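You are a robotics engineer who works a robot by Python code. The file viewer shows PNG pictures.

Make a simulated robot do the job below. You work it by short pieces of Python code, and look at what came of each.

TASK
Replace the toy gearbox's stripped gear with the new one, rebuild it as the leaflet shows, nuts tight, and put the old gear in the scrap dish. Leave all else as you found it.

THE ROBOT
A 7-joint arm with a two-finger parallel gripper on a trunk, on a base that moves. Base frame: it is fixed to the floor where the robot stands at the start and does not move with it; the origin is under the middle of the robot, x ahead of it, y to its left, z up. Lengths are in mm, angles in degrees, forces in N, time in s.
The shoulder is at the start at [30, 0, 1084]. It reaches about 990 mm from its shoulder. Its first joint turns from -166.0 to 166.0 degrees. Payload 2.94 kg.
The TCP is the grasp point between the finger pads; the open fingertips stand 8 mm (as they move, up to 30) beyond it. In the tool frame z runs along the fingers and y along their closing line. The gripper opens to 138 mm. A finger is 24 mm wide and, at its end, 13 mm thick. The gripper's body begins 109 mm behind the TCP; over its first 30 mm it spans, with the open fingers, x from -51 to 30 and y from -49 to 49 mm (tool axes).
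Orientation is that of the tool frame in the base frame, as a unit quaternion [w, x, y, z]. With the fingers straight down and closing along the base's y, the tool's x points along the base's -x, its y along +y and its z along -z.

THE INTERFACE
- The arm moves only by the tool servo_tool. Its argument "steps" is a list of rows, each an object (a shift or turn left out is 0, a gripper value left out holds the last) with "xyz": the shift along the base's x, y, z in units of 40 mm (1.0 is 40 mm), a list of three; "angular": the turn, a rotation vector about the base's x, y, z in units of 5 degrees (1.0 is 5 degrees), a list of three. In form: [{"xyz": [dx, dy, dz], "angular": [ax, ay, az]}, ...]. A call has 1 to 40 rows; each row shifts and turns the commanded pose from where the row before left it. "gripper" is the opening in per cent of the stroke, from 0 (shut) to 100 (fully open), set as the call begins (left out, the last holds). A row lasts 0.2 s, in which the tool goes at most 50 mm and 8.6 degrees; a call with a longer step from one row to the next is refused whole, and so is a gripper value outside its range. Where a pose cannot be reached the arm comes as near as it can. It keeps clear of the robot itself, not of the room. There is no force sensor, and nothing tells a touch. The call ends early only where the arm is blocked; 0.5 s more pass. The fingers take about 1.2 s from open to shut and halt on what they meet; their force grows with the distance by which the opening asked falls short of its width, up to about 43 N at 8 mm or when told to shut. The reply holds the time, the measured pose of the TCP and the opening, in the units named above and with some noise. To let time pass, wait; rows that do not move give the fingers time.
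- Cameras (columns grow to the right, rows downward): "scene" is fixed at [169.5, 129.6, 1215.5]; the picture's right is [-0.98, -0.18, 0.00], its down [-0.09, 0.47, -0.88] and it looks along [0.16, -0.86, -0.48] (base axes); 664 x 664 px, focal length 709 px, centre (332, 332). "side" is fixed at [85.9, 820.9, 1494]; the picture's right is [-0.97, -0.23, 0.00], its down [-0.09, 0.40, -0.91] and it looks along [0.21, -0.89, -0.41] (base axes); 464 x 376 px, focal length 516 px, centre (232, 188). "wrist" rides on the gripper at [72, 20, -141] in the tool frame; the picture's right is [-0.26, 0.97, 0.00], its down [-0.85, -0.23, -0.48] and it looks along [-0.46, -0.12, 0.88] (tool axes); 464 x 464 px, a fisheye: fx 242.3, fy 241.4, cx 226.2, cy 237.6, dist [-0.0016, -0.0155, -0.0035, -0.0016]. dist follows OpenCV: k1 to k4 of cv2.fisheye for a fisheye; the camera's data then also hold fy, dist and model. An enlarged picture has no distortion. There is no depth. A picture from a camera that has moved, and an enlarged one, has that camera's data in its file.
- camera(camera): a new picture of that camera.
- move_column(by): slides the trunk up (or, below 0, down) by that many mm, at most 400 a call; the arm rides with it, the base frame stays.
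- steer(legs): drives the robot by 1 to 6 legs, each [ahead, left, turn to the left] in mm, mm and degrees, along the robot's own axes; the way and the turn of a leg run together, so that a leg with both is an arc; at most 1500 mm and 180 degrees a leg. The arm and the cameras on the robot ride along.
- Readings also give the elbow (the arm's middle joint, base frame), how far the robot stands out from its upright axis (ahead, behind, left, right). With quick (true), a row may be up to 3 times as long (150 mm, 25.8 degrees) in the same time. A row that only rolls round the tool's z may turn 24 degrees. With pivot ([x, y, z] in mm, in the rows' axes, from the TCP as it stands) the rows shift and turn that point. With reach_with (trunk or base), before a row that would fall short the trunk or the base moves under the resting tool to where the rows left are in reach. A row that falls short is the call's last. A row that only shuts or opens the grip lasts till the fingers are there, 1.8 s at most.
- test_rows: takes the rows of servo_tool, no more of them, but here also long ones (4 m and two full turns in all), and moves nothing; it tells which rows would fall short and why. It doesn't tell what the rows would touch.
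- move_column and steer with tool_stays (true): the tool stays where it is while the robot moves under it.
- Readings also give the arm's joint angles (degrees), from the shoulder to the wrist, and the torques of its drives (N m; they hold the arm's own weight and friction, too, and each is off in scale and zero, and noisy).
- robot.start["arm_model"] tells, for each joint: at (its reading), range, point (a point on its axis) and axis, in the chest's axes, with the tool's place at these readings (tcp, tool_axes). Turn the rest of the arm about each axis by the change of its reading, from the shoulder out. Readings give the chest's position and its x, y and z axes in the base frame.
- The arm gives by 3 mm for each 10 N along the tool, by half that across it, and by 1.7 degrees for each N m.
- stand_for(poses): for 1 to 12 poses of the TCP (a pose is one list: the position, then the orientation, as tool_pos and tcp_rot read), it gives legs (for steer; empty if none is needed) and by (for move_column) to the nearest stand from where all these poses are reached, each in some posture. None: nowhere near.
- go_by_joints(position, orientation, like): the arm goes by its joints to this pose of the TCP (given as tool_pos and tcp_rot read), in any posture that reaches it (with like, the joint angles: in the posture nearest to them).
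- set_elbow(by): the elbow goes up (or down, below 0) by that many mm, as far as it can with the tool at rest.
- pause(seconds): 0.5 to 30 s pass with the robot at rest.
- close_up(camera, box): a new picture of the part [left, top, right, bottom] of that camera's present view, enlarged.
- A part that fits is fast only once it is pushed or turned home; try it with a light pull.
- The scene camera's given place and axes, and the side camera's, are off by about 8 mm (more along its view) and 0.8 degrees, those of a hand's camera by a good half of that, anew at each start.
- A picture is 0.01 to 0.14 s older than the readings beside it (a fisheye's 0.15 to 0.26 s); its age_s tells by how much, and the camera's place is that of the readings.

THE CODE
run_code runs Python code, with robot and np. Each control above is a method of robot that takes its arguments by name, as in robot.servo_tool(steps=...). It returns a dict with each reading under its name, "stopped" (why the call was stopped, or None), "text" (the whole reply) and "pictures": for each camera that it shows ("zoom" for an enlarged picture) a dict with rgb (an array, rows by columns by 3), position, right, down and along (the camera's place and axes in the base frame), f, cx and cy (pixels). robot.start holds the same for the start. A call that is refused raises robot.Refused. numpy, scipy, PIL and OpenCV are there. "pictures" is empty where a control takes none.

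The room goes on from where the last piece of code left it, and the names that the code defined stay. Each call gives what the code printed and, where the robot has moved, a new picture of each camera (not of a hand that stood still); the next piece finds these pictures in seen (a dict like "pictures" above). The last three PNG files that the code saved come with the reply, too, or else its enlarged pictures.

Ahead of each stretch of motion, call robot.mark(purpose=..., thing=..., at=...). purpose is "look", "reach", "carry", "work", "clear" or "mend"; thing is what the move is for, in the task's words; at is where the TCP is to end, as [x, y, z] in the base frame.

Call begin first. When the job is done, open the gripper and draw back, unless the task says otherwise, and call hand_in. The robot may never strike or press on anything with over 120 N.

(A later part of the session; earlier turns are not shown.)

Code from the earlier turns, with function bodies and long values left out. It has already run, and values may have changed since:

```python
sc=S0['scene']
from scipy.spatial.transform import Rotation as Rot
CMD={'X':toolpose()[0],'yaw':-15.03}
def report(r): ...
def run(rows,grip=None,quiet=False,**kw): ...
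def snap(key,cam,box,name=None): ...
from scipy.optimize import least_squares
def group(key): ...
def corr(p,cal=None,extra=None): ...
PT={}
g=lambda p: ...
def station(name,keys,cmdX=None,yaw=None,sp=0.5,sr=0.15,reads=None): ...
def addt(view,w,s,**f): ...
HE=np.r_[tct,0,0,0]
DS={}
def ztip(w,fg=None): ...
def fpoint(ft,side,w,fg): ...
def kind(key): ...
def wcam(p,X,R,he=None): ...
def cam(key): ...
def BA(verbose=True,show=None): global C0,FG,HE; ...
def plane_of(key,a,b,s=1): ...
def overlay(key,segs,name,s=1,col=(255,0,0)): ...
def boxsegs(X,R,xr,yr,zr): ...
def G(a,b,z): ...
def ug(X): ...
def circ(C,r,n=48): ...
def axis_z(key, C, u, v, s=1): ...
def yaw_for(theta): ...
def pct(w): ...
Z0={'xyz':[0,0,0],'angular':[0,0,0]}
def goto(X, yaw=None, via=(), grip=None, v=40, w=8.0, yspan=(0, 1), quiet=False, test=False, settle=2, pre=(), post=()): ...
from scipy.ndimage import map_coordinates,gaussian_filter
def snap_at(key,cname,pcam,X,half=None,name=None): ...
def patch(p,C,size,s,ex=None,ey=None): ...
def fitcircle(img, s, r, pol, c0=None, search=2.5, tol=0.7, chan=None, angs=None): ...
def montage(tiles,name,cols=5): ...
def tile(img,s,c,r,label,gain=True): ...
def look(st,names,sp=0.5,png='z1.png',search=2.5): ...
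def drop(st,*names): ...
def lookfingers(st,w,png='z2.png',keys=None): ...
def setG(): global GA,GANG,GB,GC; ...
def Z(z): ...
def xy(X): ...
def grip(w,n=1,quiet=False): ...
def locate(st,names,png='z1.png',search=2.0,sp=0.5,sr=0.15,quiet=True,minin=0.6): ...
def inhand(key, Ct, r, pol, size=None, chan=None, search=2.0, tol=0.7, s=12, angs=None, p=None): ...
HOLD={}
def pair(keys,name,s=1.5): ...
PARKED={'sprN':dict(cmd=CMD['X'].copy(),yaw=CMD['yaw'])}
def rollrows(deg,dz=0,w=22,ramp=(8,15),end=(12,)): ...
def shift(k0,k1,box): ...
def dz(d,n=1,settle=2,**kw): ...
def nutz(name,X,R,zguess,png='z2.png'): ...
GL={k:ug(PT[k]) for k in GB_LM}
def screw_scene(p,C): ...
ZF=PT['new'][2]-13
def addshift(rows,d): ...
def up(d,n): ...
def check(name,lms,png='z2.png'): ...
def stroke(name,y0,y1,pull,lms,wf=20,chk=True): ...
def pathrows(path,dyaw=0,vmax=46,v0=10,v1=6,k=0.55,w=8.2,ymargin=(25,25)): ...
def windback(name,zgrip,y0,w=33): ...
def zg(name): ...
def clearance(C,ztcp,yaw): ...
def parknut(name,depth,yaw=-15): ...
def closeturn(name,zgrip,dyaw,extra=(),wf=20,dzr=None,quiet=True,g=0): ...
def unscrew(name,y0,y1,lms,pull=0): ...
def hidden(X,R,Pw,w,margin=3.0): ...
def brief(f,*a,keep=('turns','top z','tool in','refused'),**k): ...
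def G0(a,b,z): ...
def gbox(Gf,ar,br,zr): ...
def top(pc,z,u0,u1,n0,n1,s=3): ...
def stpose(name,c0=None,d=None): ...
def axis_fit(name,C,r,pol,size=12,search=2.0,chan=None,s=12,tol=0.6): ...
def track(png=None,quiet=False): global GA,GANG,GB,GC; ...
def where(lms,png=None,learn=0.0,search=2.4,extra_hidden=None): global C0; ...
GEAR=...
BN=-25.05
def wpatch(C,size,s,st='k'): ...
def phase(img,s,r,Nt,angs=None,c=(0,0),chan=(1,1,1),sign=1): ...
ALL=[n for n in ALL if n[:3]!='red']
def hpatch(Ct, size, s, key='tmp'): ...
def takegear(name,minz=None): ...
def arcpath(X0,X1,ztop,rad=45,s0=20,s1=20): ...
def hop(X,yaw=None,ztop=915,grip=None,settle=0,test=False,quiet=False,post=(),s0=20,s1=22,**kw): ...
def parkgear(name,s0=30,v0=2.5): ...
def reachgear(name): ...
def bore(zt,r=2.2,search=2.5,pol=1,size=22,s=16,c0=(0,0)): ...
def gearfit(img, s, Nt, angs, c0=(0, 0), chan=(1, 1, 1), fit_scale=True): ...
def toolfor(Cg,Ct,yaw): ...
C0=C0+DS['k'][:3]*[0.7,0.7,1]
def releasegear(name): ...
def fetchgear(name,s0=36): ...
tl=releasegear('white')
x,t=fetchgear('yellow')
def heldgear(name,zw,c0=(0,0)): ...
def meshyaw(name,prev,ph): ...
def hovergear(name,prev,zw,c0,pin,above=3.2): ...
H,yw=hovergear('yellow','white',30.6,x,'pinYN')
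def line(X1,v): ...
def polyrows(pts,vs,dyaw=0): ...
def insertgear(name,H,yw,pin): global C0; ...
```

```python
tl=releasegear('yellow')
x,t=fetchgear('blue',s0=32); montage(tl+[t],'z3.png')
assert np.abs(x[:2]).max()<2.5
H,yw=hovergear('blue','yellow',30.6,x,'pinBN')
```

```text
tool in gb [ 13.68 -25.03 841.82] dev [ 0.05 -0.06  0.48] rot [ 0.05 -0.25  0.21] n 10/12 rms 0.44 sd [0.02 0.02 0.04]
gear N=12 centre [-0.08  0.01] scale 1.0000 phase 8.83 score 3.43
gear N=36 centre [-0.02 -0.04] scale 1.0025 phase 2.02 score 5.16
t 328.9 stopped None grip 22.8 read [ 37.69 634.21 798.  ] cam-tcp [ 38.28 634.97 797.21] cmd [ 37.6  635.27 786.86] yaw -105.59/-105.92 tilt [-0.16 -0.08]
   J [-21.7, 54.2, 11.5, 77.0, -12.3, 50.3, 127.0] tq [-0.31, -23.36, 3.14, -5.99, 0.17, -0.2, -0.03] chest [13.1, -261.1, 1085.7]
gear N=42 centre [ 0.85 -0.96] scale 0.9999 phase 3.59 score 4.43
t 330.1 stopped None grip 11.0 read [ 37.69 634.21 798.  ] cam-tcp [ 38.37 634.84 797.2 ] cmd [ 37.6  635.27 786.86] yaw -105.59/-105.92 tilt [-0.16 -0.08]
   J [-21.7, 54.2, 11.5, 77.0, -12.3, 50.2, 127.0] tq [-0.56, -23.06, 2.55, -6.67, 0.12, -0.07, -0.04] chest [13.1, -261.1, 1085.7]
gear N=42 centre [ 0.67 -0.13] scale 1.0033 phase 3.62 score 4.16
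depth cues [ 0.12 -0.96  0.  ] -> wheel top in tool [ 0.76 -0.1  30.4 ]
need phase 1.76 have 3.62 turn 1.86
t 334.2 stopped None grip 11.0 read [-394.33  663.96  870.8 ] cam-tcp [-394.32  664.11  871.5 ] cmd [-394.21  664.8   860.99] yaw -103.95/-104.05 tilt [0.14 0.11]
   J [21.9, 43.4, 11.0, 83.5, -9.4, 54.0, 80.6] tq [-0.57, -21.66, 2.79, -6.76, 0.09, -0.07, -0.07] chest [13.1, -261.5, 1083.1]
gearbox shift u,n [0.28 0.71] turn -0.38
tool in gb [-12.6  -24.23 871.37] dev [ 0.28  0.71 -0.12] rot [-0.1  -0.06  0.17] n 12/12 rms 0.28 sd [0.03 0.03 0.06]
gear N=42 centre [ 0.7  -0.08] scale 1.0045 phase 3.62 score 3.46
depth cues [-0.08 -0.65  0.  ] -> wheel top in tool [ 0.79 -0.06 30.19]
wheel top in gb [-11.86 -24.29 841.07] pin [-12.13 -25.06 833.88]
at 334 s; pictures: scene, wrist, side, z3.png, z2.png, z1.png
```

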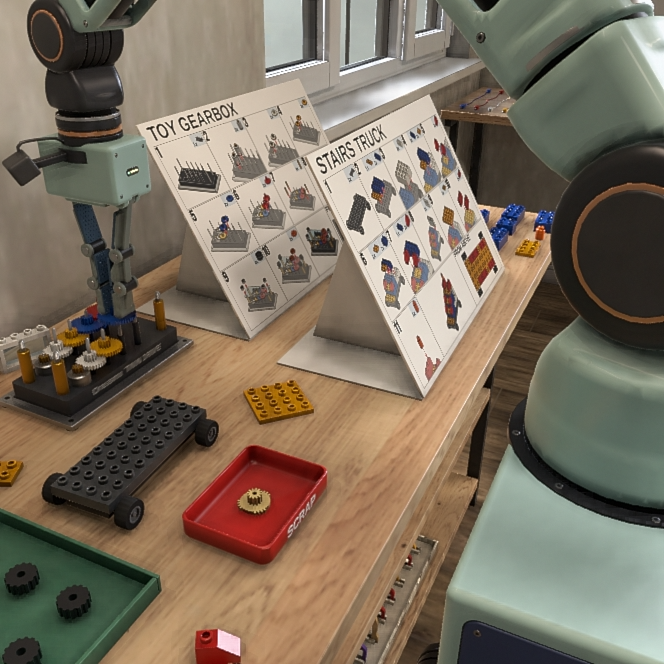

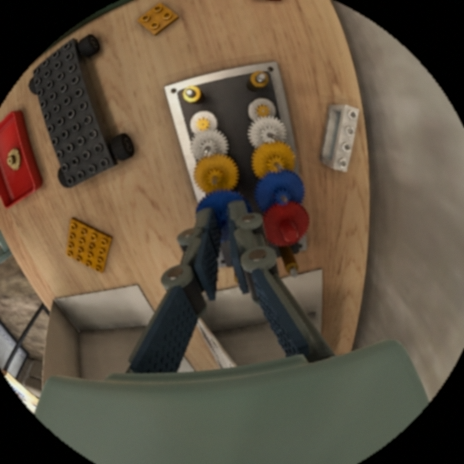

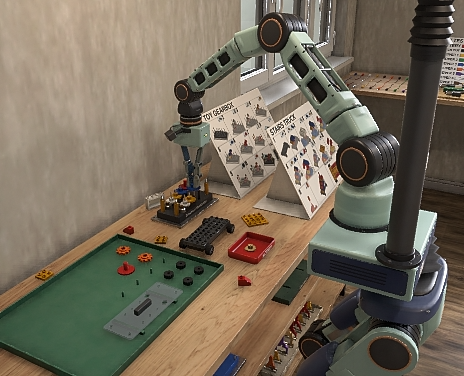

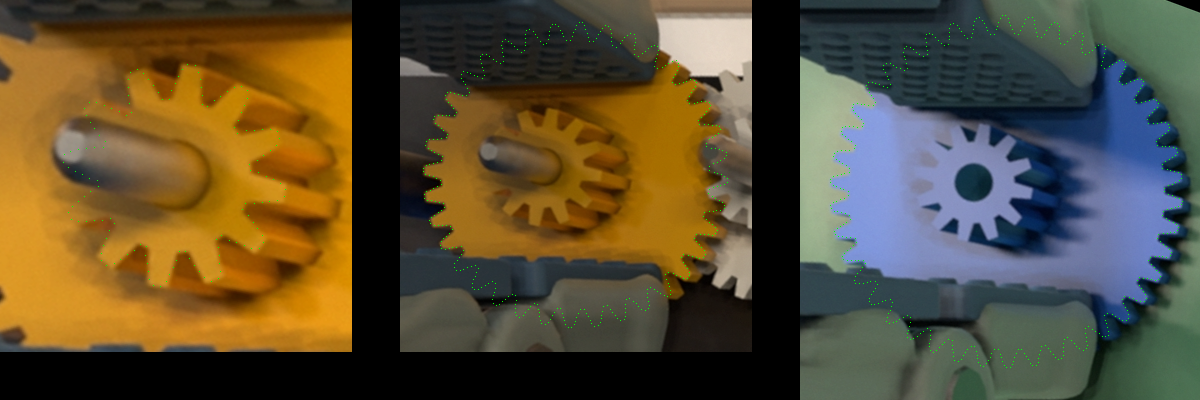

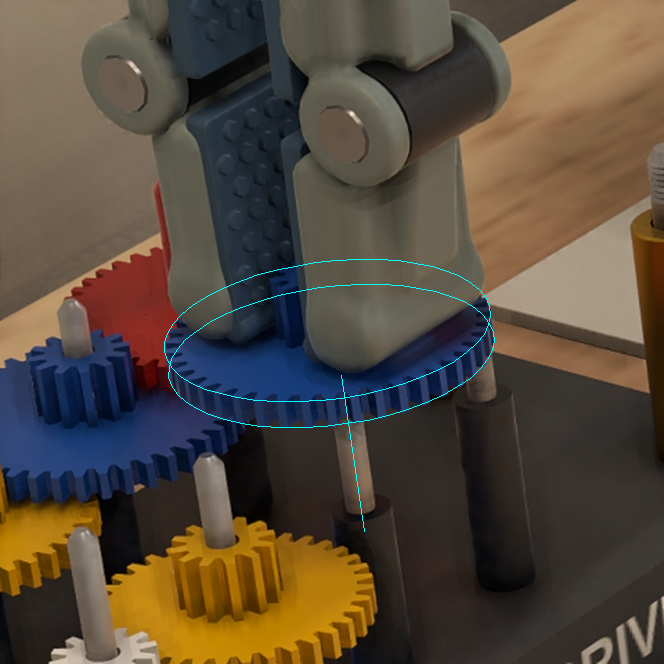

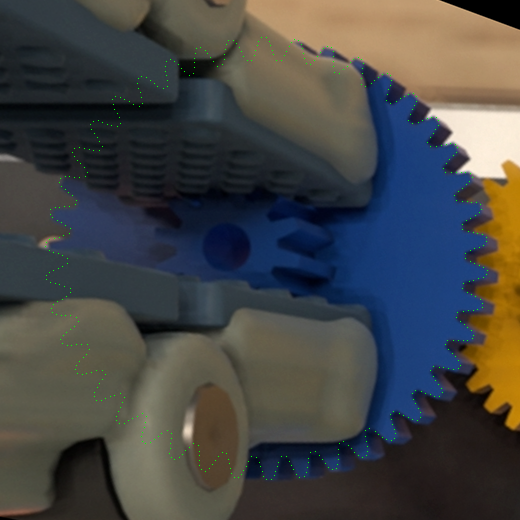

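```python
insertgear('blue',H,yw,'pinBN')
```

```text
tool in gb [-12.82 -25.45 863.22] dev [ 0.07 -0.49  0.04] rot [-0.07 -0.05  0.17] n 12/12 rms 0.29 sd [0.03 0.03 0.06]
wheel top in gb [-12.08 -25.51 832.92]
gear N=42 centre [0.76 0.05] scale 1.0017 phase 3.30 score 3.31
depth cues [0.39 0.4  0.  ] -> wheel top in tool [ 0.63  0.01 30.61]
t 337.2 stopped None grip 11.0 read [-395.03  662.9   847.1 ] cam-tcp [-392.74  662.64  847.26] cmd [-394.5   664.51  836.76] yaw -103.84/-104.05 tilt [-0.08  0.18]
   J [21.6, 45.4, 10.4, 84.3, -9.6, 51.2, 80.7] tq [-0.5, -21.97, 2.34, -6.62, 0.08, -0.11, -0.09] chest [13.1, -261.5, 1083.1]
tool in gb [-12.65 -25.29 847.48] dev [ 0.25 -0.33  0.28] rot [-0.04 -0.05  0.17] n 11/12 rms 0.38 sd [0.02 0.02 0.05]
wheel top in gb [-11.9  -25.37 817.18] expected 817.3
gear N=42 centre [0.78 0.  ] scale 1.0015 phase 3.45 score 3.41
depth cues [0.42 0.03 0.  ] -> wheel top in tool [ 0.68 -0.03 30.52]
at 337 s; pictures: scene, wrist, side, z1.png, z2.png
```

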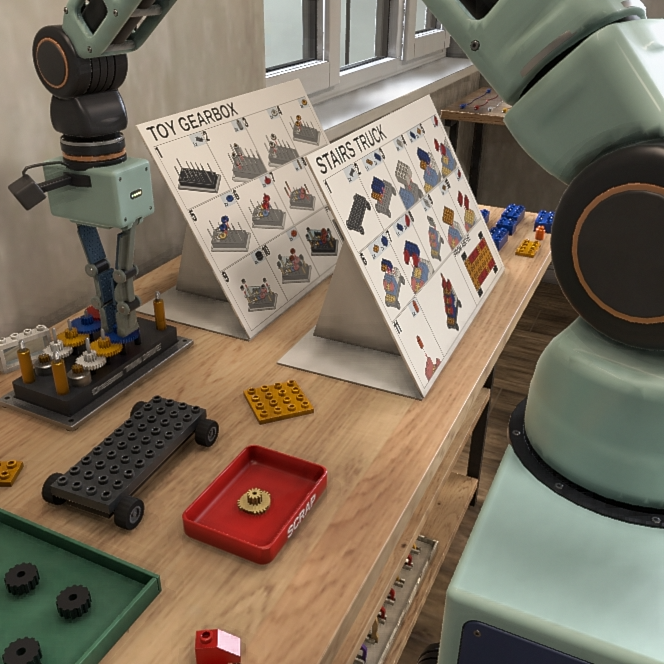

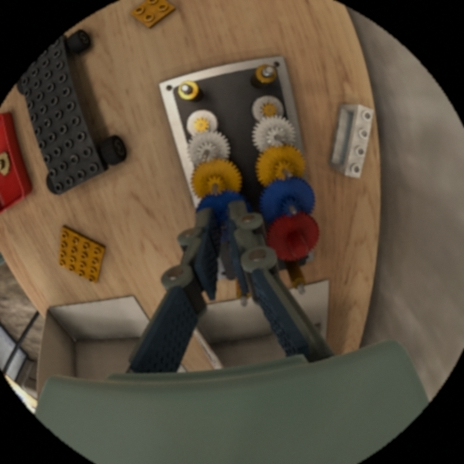

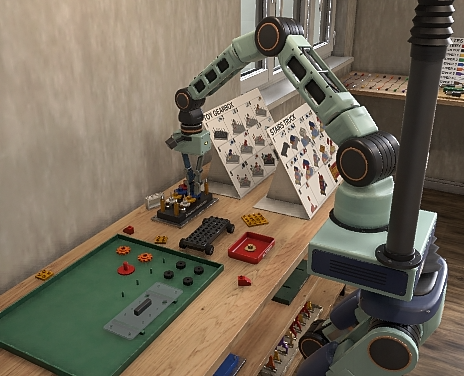

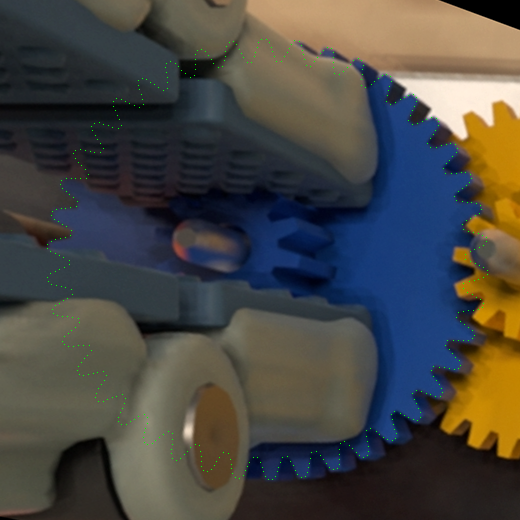

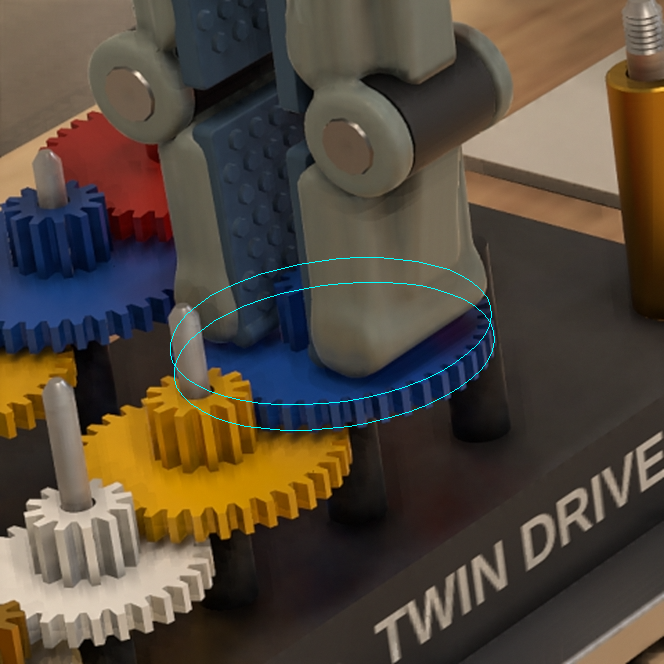

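```python
tl=releasegear('blue')
x,t=fetchgear('red',s0=28); montage(tl+[t],'z3.png')
assert np.abs(x[:2]).max()<2.5
H,yw=hovergear('red','blue',34.5,x,'pinRN')
```

```text
tool in gb [-12.62 -25.36 847.51] dev [ 0.27 -0.4   0.31] rot [-0.06 -0.04  0.16] n 11/12 rms 0.42 sd [0.02 0.02 0.05]
gear N=12 centre [ 0.19 -0.28] scale 1.0000 phase 8.85 score 3.51
gear N=42 centre [ 0.38 -0.21] scale 1.0006 phase 1.37 score 4.32
t 341.9 stopped None grip 23.4 read [-21.8  634.79 800.  ] cam-tcp [-21.27 635.15 801.28] cmd [-22.86 635.27 790.6 ] yaw -105.57/-105.92 tilt [0.03 0.19]
   J [-16.3, 50.0, 10.8, 84.6, -11.2, 46.5, 121.6] tq [-0.77, -22.01, 2.49, -5.27, 0.1, -0.19, -0.03] chest [13.1, -261.5, 1083.0]
gear N=42 centre [0.44 0.1 ] scale 1.0077 phase 3.29 score 4.77
t 343.1 stopped None grip 12.1 read [-22.26 635.02 800.2 ] cam-tcp [-21.72 635.41 801.47] cmd [-22.86 635.27 790.6 ] yaw -105.57/-105.92 tilt [0.04 0.19]
   J [-16.2, 50.0, 10.7, 84.6, -11.2, 46.4, 121.5] tq [-0.59, -21.72, 2.76, -6.1, 0.15, -0.09, -0.06] chest [13.1, -261.5, 1083.0]
gear N=42 centre [ 1.02 -0.17] scale 1.0093 phase 3.30 score 4.32
depth cues [-0.9  -1.37  0.  ] -> wheel top in tool [ 1.37 -0.07 33.66]
need phase 1.76 have 3.30 turn 1.55
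t 347.2 stopped None grip 12.1 read [-422.06  663.66  872.5 ] cam-tcp [-422.16  663.09  873.64] cmd [-422.22  664.4   862.31] yaw -104.05/-104.36 tilt [-0.03  0.07]
   J [23.8, 44.3, 9.9, 81.5, -8.5, 55.0, 77.3] tq [-0.6, -21.01, 2.2, -7.16, 0.13, -0.02, -0.07] chest [13.2, -261.5, 1083.6]
gearbox shift u,n [0.28 0.72] turn -0.38
tool in gb [-40.96 -25.34 873.24] dev [-0.53 -0.38  0.28] rot [ 0.05 -0.08  0.37] n 14/15 rms 0.43 sd [0.03 0.03 0.05]
gear N=42 centre [ 1.32 -0.09] scale 1.0064 phase 3.31 score 3.38
depth cues [-0.4  -0.69  0.  ] -> wheel top in tool [ 1.49 -0.04 33.26]
wheel top in gb [-39.59 -25.47 839.77] pin [-39.07 -25.05 832.1 ]
at 347 s; pictures: scene, wrist, side, z3.png, z2.png, z1.png
```

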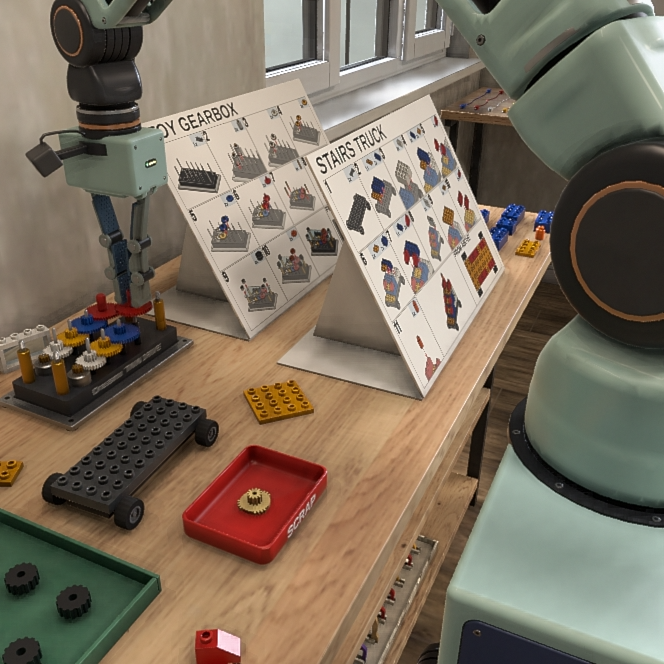

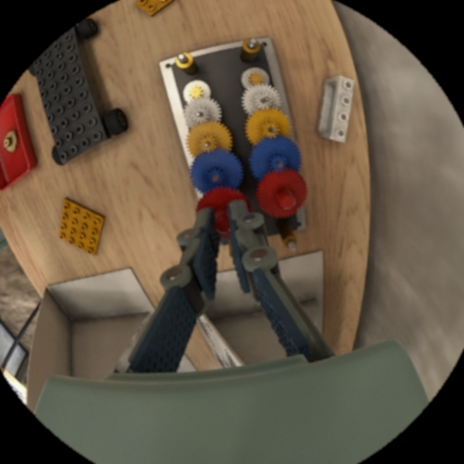

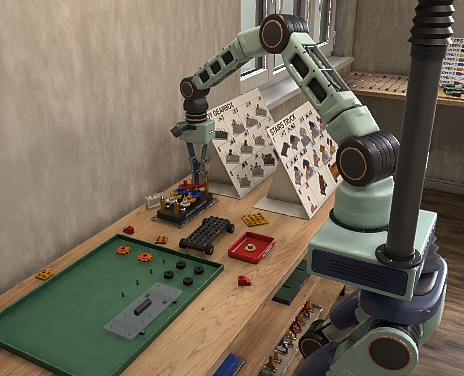

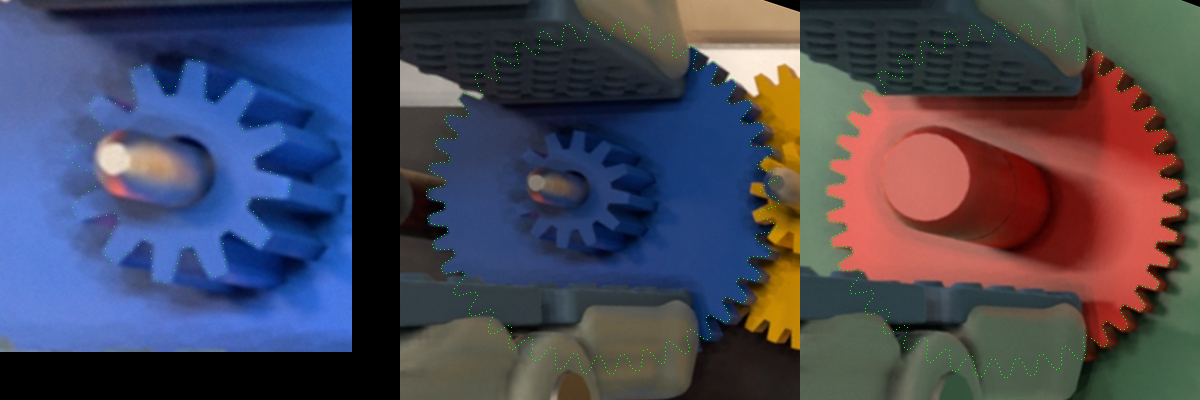

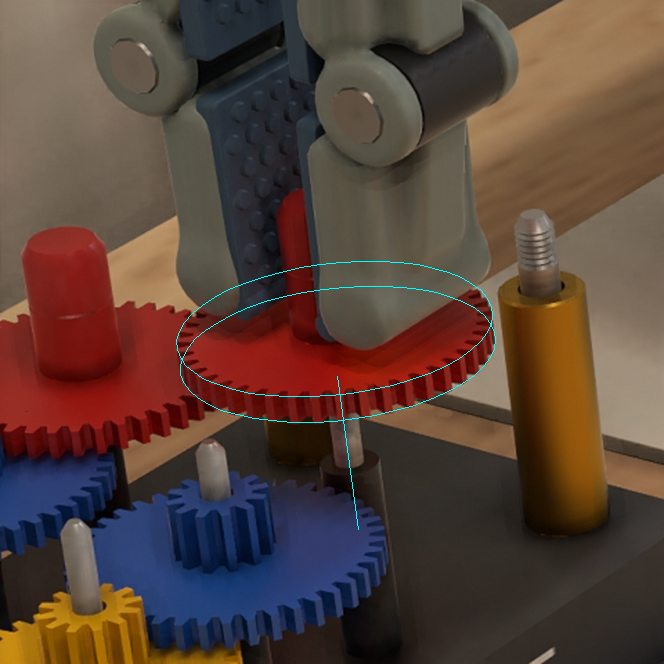

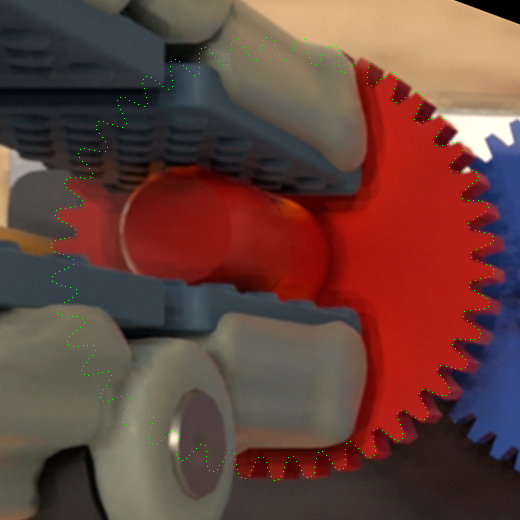

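```python
insertgear('red',H,yw,'pinRN')
```

```text
tool in gb [-40.78 -25.01 863.65] dev [-0.29 -0.05 -0.91] rot [ 0.02 -0.03  0.35] n 13/15 rms 0.40 sd [0.03 0.03 0.06]
wheel top in gb [-39.38 -25.12 830.19]
gear N=42 centre [ 1.4  -0.06] scale 1.0053 phase 3.30 score 3.72
depth cues [-0.23 -0.48  0.  ] -> wheel top in tool [ 1.5  -0.03 33.21]
t 350.0 stopped None grip 12.1 read [-422.12  664.19  857.1 ] cam-tcp [-421.15  662.63  856.62] cmd [-421.69  664.73  845.72] yaw -104.11/-104.36 tilt [-0.03  0.09]
   J [23.5, 45.7, 9.6, 81.9, -8.6, 53.2, 77.4] tq [-0.46, -21.64, 2.13, -6.83, 0.1, -0.12, -0.09] chest [13.1, -261.5, 1083.6]
tool in gb [-40.46 -24.65 856.52] dev [0.03 0.31 0.66] rot [ 0.04 -0.09  0.37] n 14/15 rms 0.47 sd [0.02 0.02 0.05]
wheel top in gb [-39.09 -24.77 823.06] expected 822.8
gear N=42 centre [ 1.41 -0.08] scale 1.0046 phase 3.30 score 3.53
depth cues [-0.1  -0.59  0.  ] -> wheel top in tool [ 1.49 -0.05 33.25]
at 350 s; pictures: scene, wrist, side, z1.png, z2.png
```

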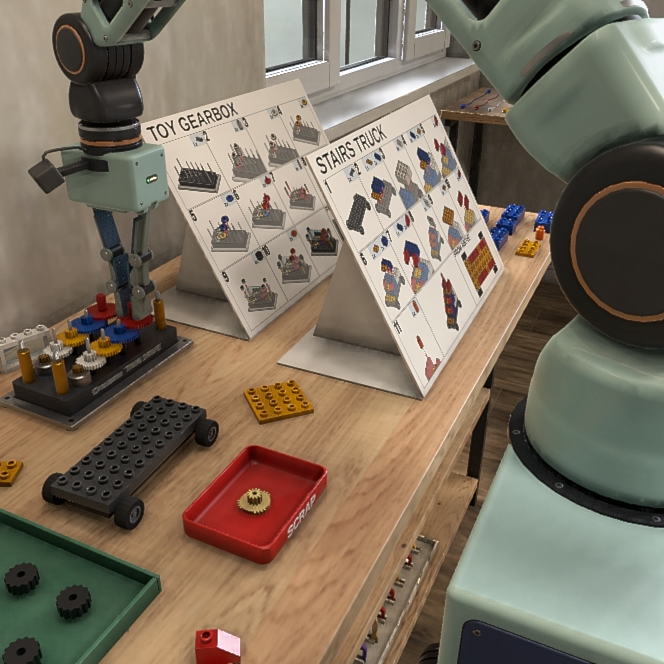

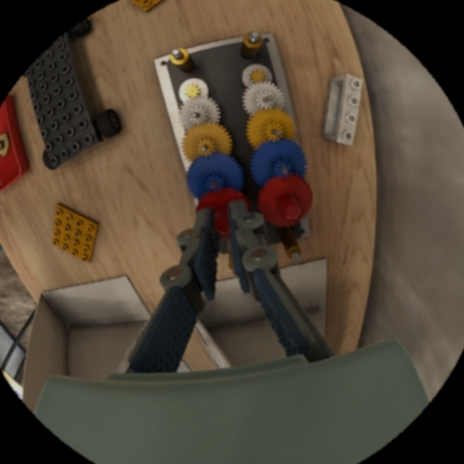

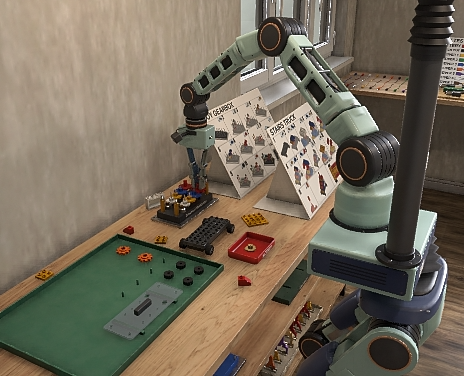

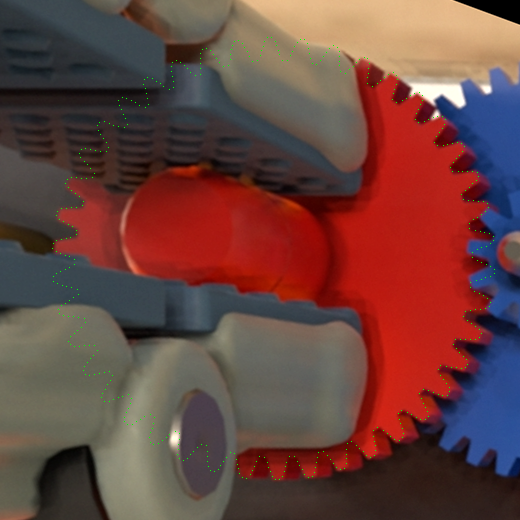

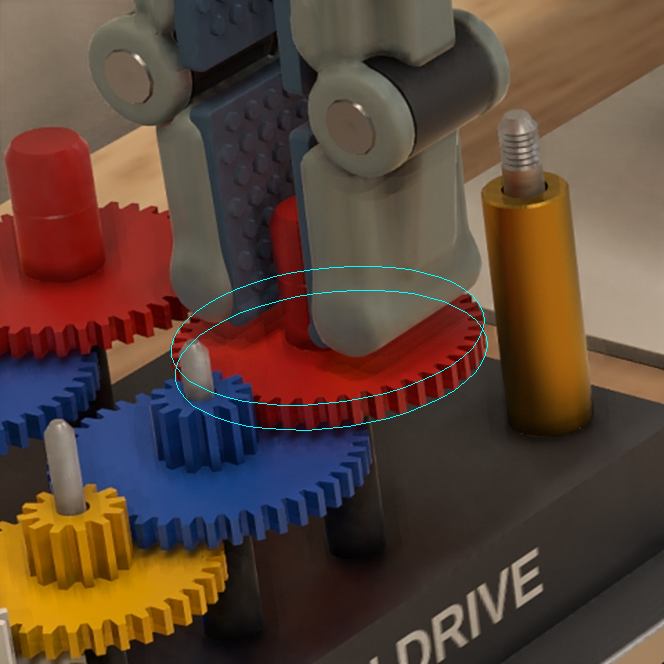

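```python
tl=releasegear('red')
tg=xy(PARKED['lid']['X'])+Z(807.4)
robot.mark(purpose='reach',thing='gearbox lid',at=tg.tolist())
r=hop(tg,PARKED['lid']['yaw'],ztop=905,v0=6,v1=4,settle=2,s0=22,s1=30)
snap('lid4b','wrist',[180,160,270,250]); print('handle shift',shift('lid0b','lid4b',(120,105,230,200)))
snap('g3','scene',[55,290,166,401]); pair(['g1','g3'],'z1.png',1.0)
for n,b in {'red':(400,60,600,245),'blue':(285,170,510,325),'yellow':(215,270,405,405),'white pinion':(160,345,255,435),'far red':(190,15,400,185),'far blue':(95,120,315,265),'far yellow':(25,215,205,345)}.items(): print(n,shift('g1','g3',b))
```

```text
tool in gb [-40.5  -24.64 856.53] dev [-0.    0.32  0.67] rot [ 0.05 -0.09  0.37] n 14/15 rms 0.47 sd [0.02 0.02 0.05]
gear N=42 centre [0.07 0.28] scale 1.0035 phase 1.40 score 4.53
t 355.3 stopped None grip 22.9 read [ 91.9  489.75 806.3 ] cam-tcp [ 91.36 490.1  807.8 ] cmd [ 91.73 490.39 796.79] yaw -105.63/-105.93 tilt [0.03 0.08]
   J [-31.5, 42.4, 13.9, 99.8, -14.7, 39.6, 143.8] tq [-0.63, -20.07, 2.95, -4.83, 0.16, -0.22, -0.11] chest [13.1, -261.5, 1083.4]
handle shift [3.29 1.81 0.92]
red [-0.16 -0.34  0.97]
blue [ 0.76 -0.15  0.94]
yellow [ 2.2  -0.76  0.93]
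white pinion [ 1.69 -0.22  0.83]
Traceback (most recent call last):
  File "code98", line 8, in <module>
    for n,b in {'red':(400,60,600,245),'blue':(285,170,510,325),'yellow':(215,270,405,405),'white pinion':(160,345,255,435),'far red':(190,15,400,185),'far blue':(95,120,315,265),'far yellow':(25,215,205,345)}.items(): print(n,shift('g1','g3',b))
                                                                                                                                                                                                                                   ~~~~~^^^^^^^^^^^^^
  File "code44", line 17, in shift
    m=cv2.matchTemplate(b,a,cv2.TM_CCOEFF_NORMED); _,mx,_,(x,y)=cv2.minMaxLoc(m)
cv2.error: OpenCV(4.12.0) /io/opencv/modules/imgproc/src/templmatch.cpp:1179: error: (-215:Assertion failed) _img.size().height <= _templ.size().height && _img.size().width <= _templ.size().width in function 'matchTemplate'
at 355 s; pictures: scene, wrist, side, z1.png
```

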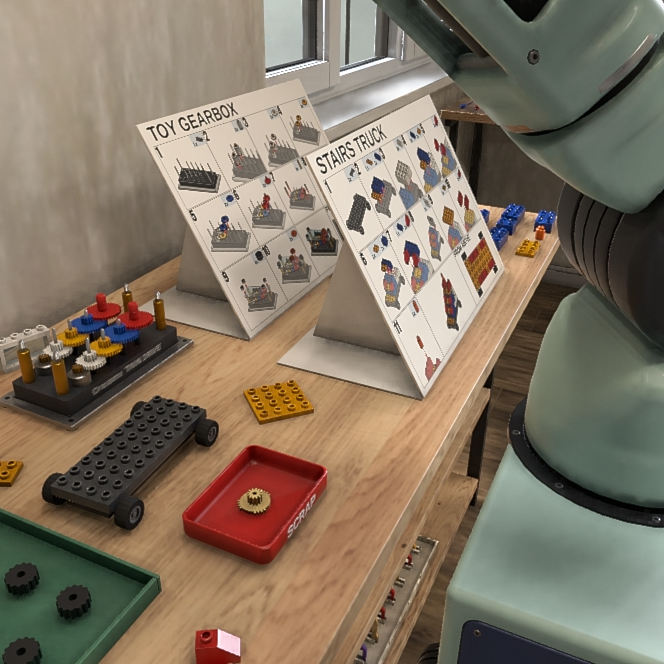

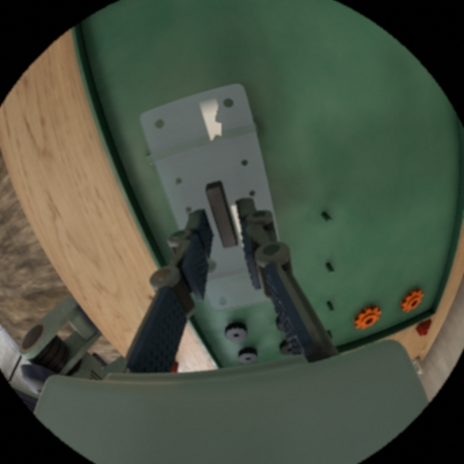

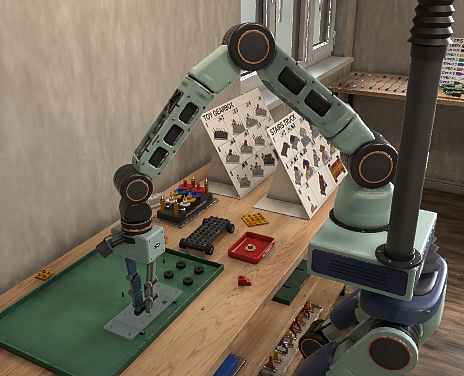

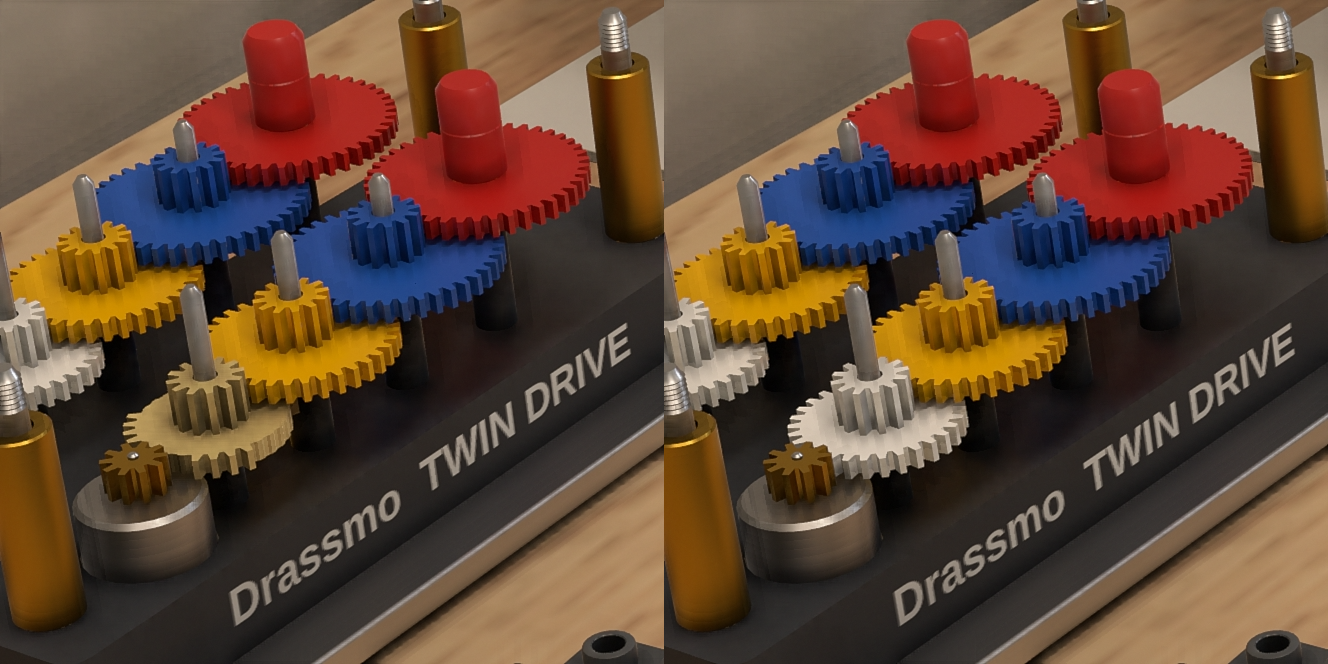

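```python
r=grip(0,3)
LH={'A':(83.95,-25,3.5),'B':(83.95,25,3.5),'WN':(38.9,-25.05,2.4),'WF':(38.9,24.95,2.4),'YN':(14.87,-25.05,2.4),'YF':(14.87,24.95,2.4),'C':(-83.95,-25,3.5)}
tl=[]
for k,(a,b,r0) in LH.items():
    img=hpatch([a-2.0,b,32.9],14,14); tl.append(tile(img,14,(0,0),r0,k))
montage(tl,'z1.png',7)
snap('lid5b','wrist',[180,160,270,250]); print('handle shift',shift('lid0b','lid5b',(120,105,230,200)))
```

```text
t 356.5 stopped None grip 12.1 read [ 91.9  489.75 806.3 ] cam-tcp [ 91.4  490.12 807.78] cmd [ 91.73 490.39 796.79] yaw -105.64/-105.93 tilt [0.04 0.08]
   J [-31.5, 42.4, 13.9, 99.8, -14.7, 39.6, 143.8] tq [-0.65, -19.79, 2.87, -5.09, 0.17, -0.28, -0.08] chest [13.2, -261.5, 1083.4]
handle shift [ 0.73 -1.69  0.92]
at 357 s; pictures: scene, wrist, side, z1.png
```

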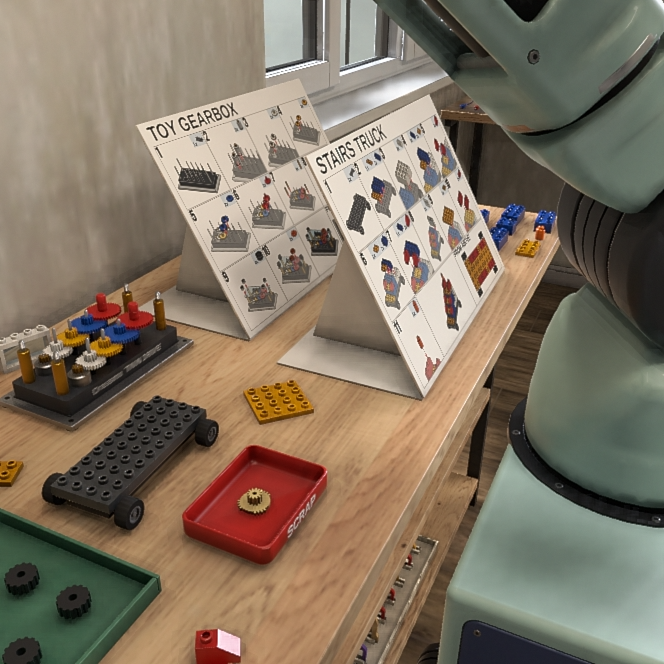

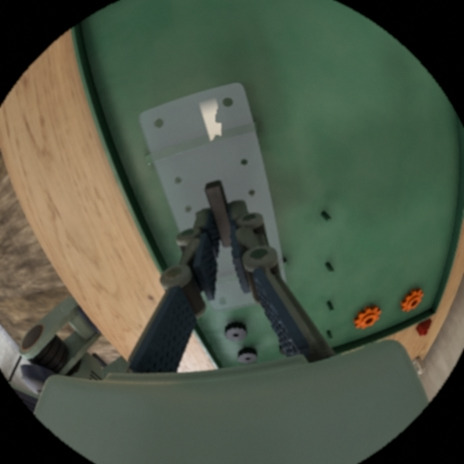

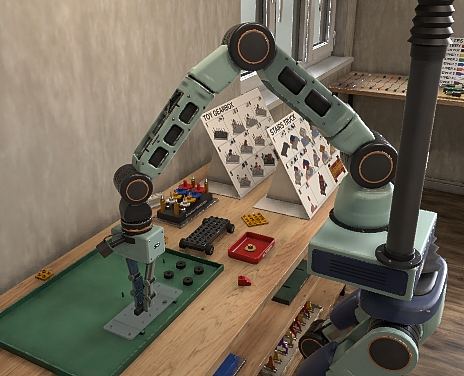

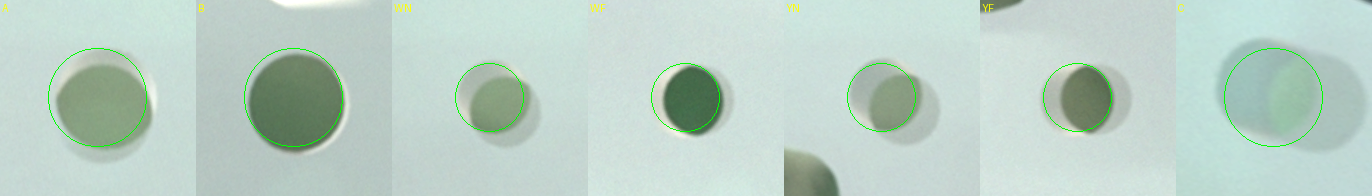

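```python
CMD['yaw']+=0.33
def lidfit(png='z1.png',z0=34.3):
    tl=[];obs=[]
    for k,(a,b,r0) in LH.items():
        C=np.array([a-1.7,b,z0]); img=hpatch(C,12,14); I=gaussian_filter(img.astype(float),(1,1,0)); Hh=I.shape[0]
        ring=np.r_[I[:8].reshape(-1,3),I[-8:].reshape(-1,3),I[:,:8].reshape(-1,3),I[:,-8:].reshape(-1,3)]; bg=np.median(ring,0); fgc=np.median(I[Hh//2-7:Hh//2+7,Hh//2-7:Hh//2+7].reshape(-1,3),0)
        v=(I-bg)@(fgc-bg)/((fgc-bg)@(fgc-bg)); from scipy.ndimage import label
        lab,_=label(v>0.65); m=lab==lab[Hh//2,Hh//2]; yy,xx=np.nonzero(m); c=np.array([xx.mean()+.5-Hh/2,yy.mean()+.5-Hh/2])/14
        print(k,c,'area %.1f'%(m.sum()/196)); tl.append(tile(img,14,c,0.3,k)); 
        if m.sum()/196<np.pi*r0**2*1.05 and lab[Hh//2,Hh//2]>0: obs.append((a,b,C+[c[0],c[1],0]))
    def res(x):
        e=[]
        for a,b,Q in obs:
            t=np.radians(x[3]); Pq=np.array([x[0]+a*np.cos(t)-b*np.sin(t),x[1]+a*np.sin(t)+b*np.cos(t),x[2]]); e+=list((HE[:3]+(Pq-HE[:3])*(z0-HE[2])/(x[2]-HE[2])-Q)[:2])
        return np.array(e)
    s=least_squares(res,[-1.7,0,z0,0],loss='soft_l1',f_scale=.15); print('lid mid-plane in tool',s.x,'res',np.round(s.fun,2)); montage(tl,png,7); return s.x
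xl=lidfit()
HL=np.array([xl[0],xl[1],xl[2]+2]); ywl=yaw_for(90)+xl[3]
robot.mark(purpose='carry',thing='gearbox lid',at=G(1.7,0,862.5).tolist())
r=hop(toolfor(G(0,0,847.2),HL,ywl),ywl,ztop=915,v0=5,v1=3,settle=3,s0=22,s1=12)
track(); X,R=where(ALL,learn=0.8)
Rl=R*Rot.from_euler('z',xl[3],degrees=True); Cl=X+R.apply(HL)
for k in('A','B','C'): print(k,ug(Cl+Rl.apply([LH[k][0],LH[k][1],0])))
snap('lid6b','wrist',[180,160,270,250]); print('handle shift',shift('lid5b','lid6b',(120,105,230,200)))
p=snap('lid6s','scene',[0,260,190,430])
overlay(corr(p),[circ(Cl+Rl.apply([a,b,-4]),r0) for a,b,r0 in list(LH.values())+[(-39.07,-25,7)]],'z2.png',2,col=(0,255,255))
```

```text
A [0.24 0.31] area 32.0
B [-0.07  0.44] area 36.7
WN [0.16 0.13] area 14.3
WF [0.   0.21] area 15.8
YN [ 0.1  -0.03] area 12.7
YF [-0.07  0.09] area 13.4
C [-1.54 -0.96] area 42.8
lid mid-plane in tool [-1.6   0.01 34.04  0.26] res [-0.    0.02  0.07 -0.04  0.   -0.01 -0.07 -0.01  0.03  0.04 -0.03 -0.  ]
t 361.0 stopped None grip 12.1 read [-380.3   688.35  884.3 ] cam-tcp [-379.84  688.78  882.79] cmd [-379.97  690.06  872.63] yaw -105.66/-105.64 tilt [0.05 0.16]
   J [19.1, 45.4, 10.1, 77.5, -8.5, 57.8, 83.2] tq [-0.5, -22.47, 2.35, -7.5, 0.16, -0.04, -0.08] chest [13.6, -262.2, 1083.9]
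gearbox shift u,n [0.28 0.71] turn -0.39
tool in gb [  1.43  -0.48 883.49] dev [-0.17 -0.46  0.25] rot [-0.04 -0.1   0.08] n 11/11 rms 0.41 sd [0.04 0.04 0.06]
A [ 83.68 -25.56 847.28]
B [ 83.76  24.44 847.32]
C [-84.22 -25.29 847.58]
handle shift [-0.32  0.06  0.91]
at 361 s; pictures: scene, wrist, side, z1.png, z2.png
```

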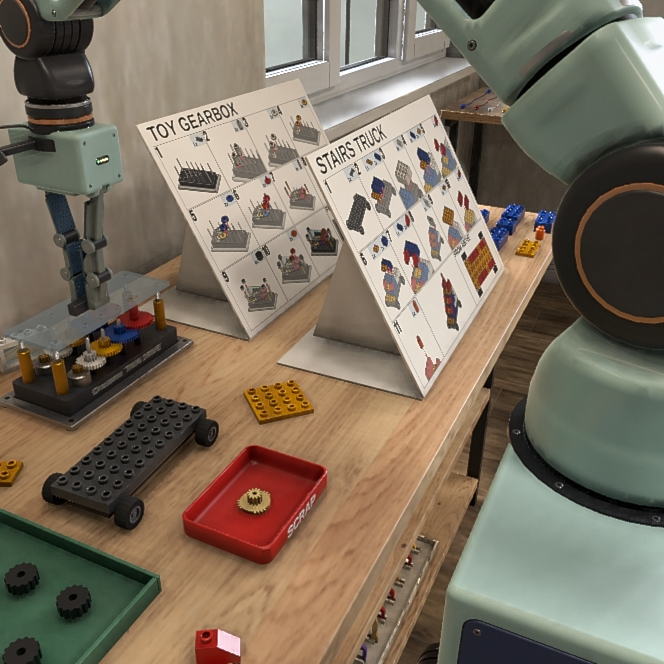

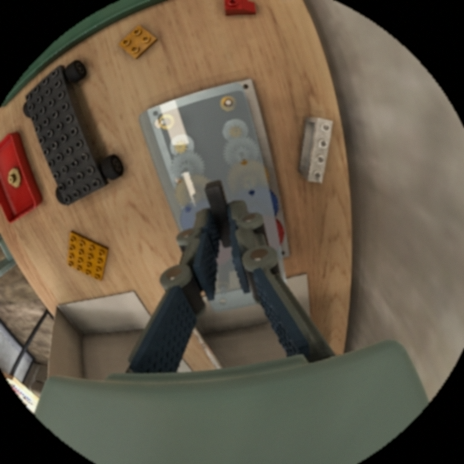

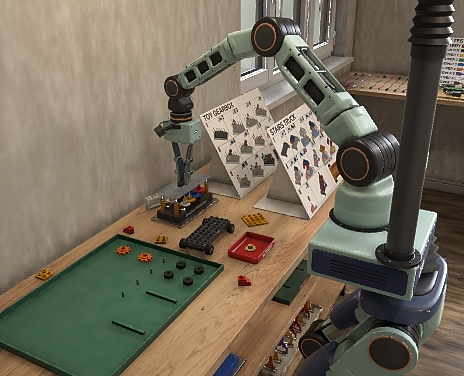

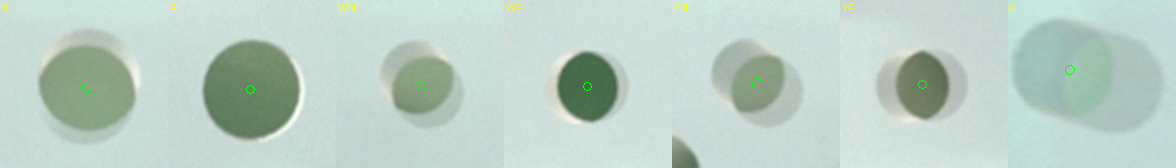

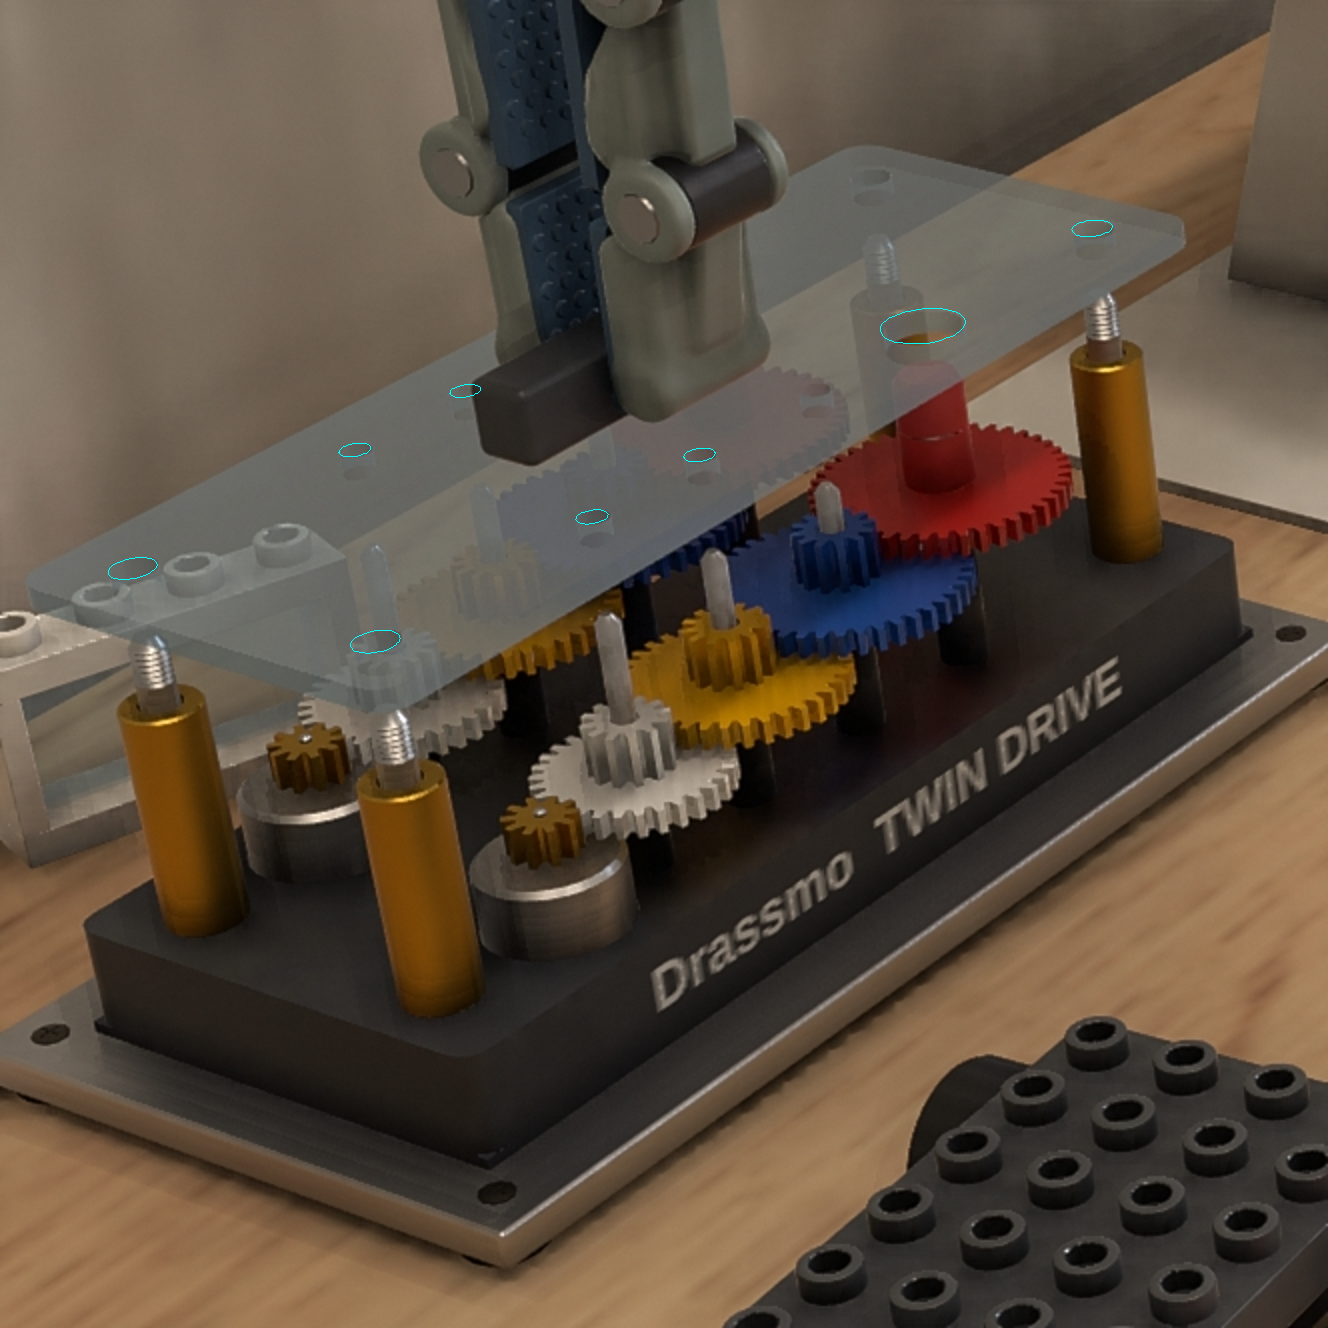

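```python
TL=lambda zb: toolfor(G(0,0,zb),HL,ywl)
r=run(polyrows([TL(844.2),TL(835.5)],[2,1.8])+[Z0]*2,quiet=True)
X,R=where(ALL); print('lid bottom',ug(X+R.apply(HL)))
snap('tmp','wrist',[180,160,270,250]); s_=shift('lid6b','tmp',(120,105,230,200)); print('handle shift',s_)
assert DS['k'][2]<1.6 and np.abs(s_[:2]).max()<3
C0=C0+DS['k'][:3]*[0.5,0.5,0.8]
r=run(polyrows([TL(825.9)],[1.8])+[Z0]*2)
X,R=where(ALL); print('lid bottom',ug(X+R.apply(HL)))
snap('tmp','wrist',[180,160,270,250]); print('handle shift',shift('lid6b','tmp',(120,105,230,200)))
snap('lid7s','scene',[0,260,200,440]); pair(['lid0s','lid7s'],'z1.png',1.0)
```

```text
tool in gb [  1.77   0.46 871.94] dev [0.17 0.48 0.4 ] rot [ 0.   -0.11  0.04] n 11/11 rms 0.42 sd [0.03 0.03 0.05]
lid bottom [  0.1    0.48 835.91]
handle shift [-0.2   0.03  0.99]
t 364.6 stopped None grip 12.1 read [-380.07  689.22  863.1 ] cam-tcp [-380.88  689.98  862.44] cmd [-379.92  690.18  850.81] yaw -105.76/-105.64 tilt [0.01 0.05]
   J [18.7, 47.2, 9.6, 77.8, -8.5, 55.7, 83.3] tq [-0.37, -20.11, 2.51, -6.57, 0.2, -0.28, -0.24] chest [13.2, -262.1, 1084.0]
tool in gb [  1.53   0.52 863.53] dev [-0.07  0.54  1.59] rot [-0.12 -0.13 -0.05] n 11/11 rms 0.43 sd [0.03 0.02 0.05]
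lid bottom [ -0.15   0.61 827.49]
handle shift [-0.36  0.07  0.98]
at 365 s; pictures: scene, wrist, side, z1.png
```

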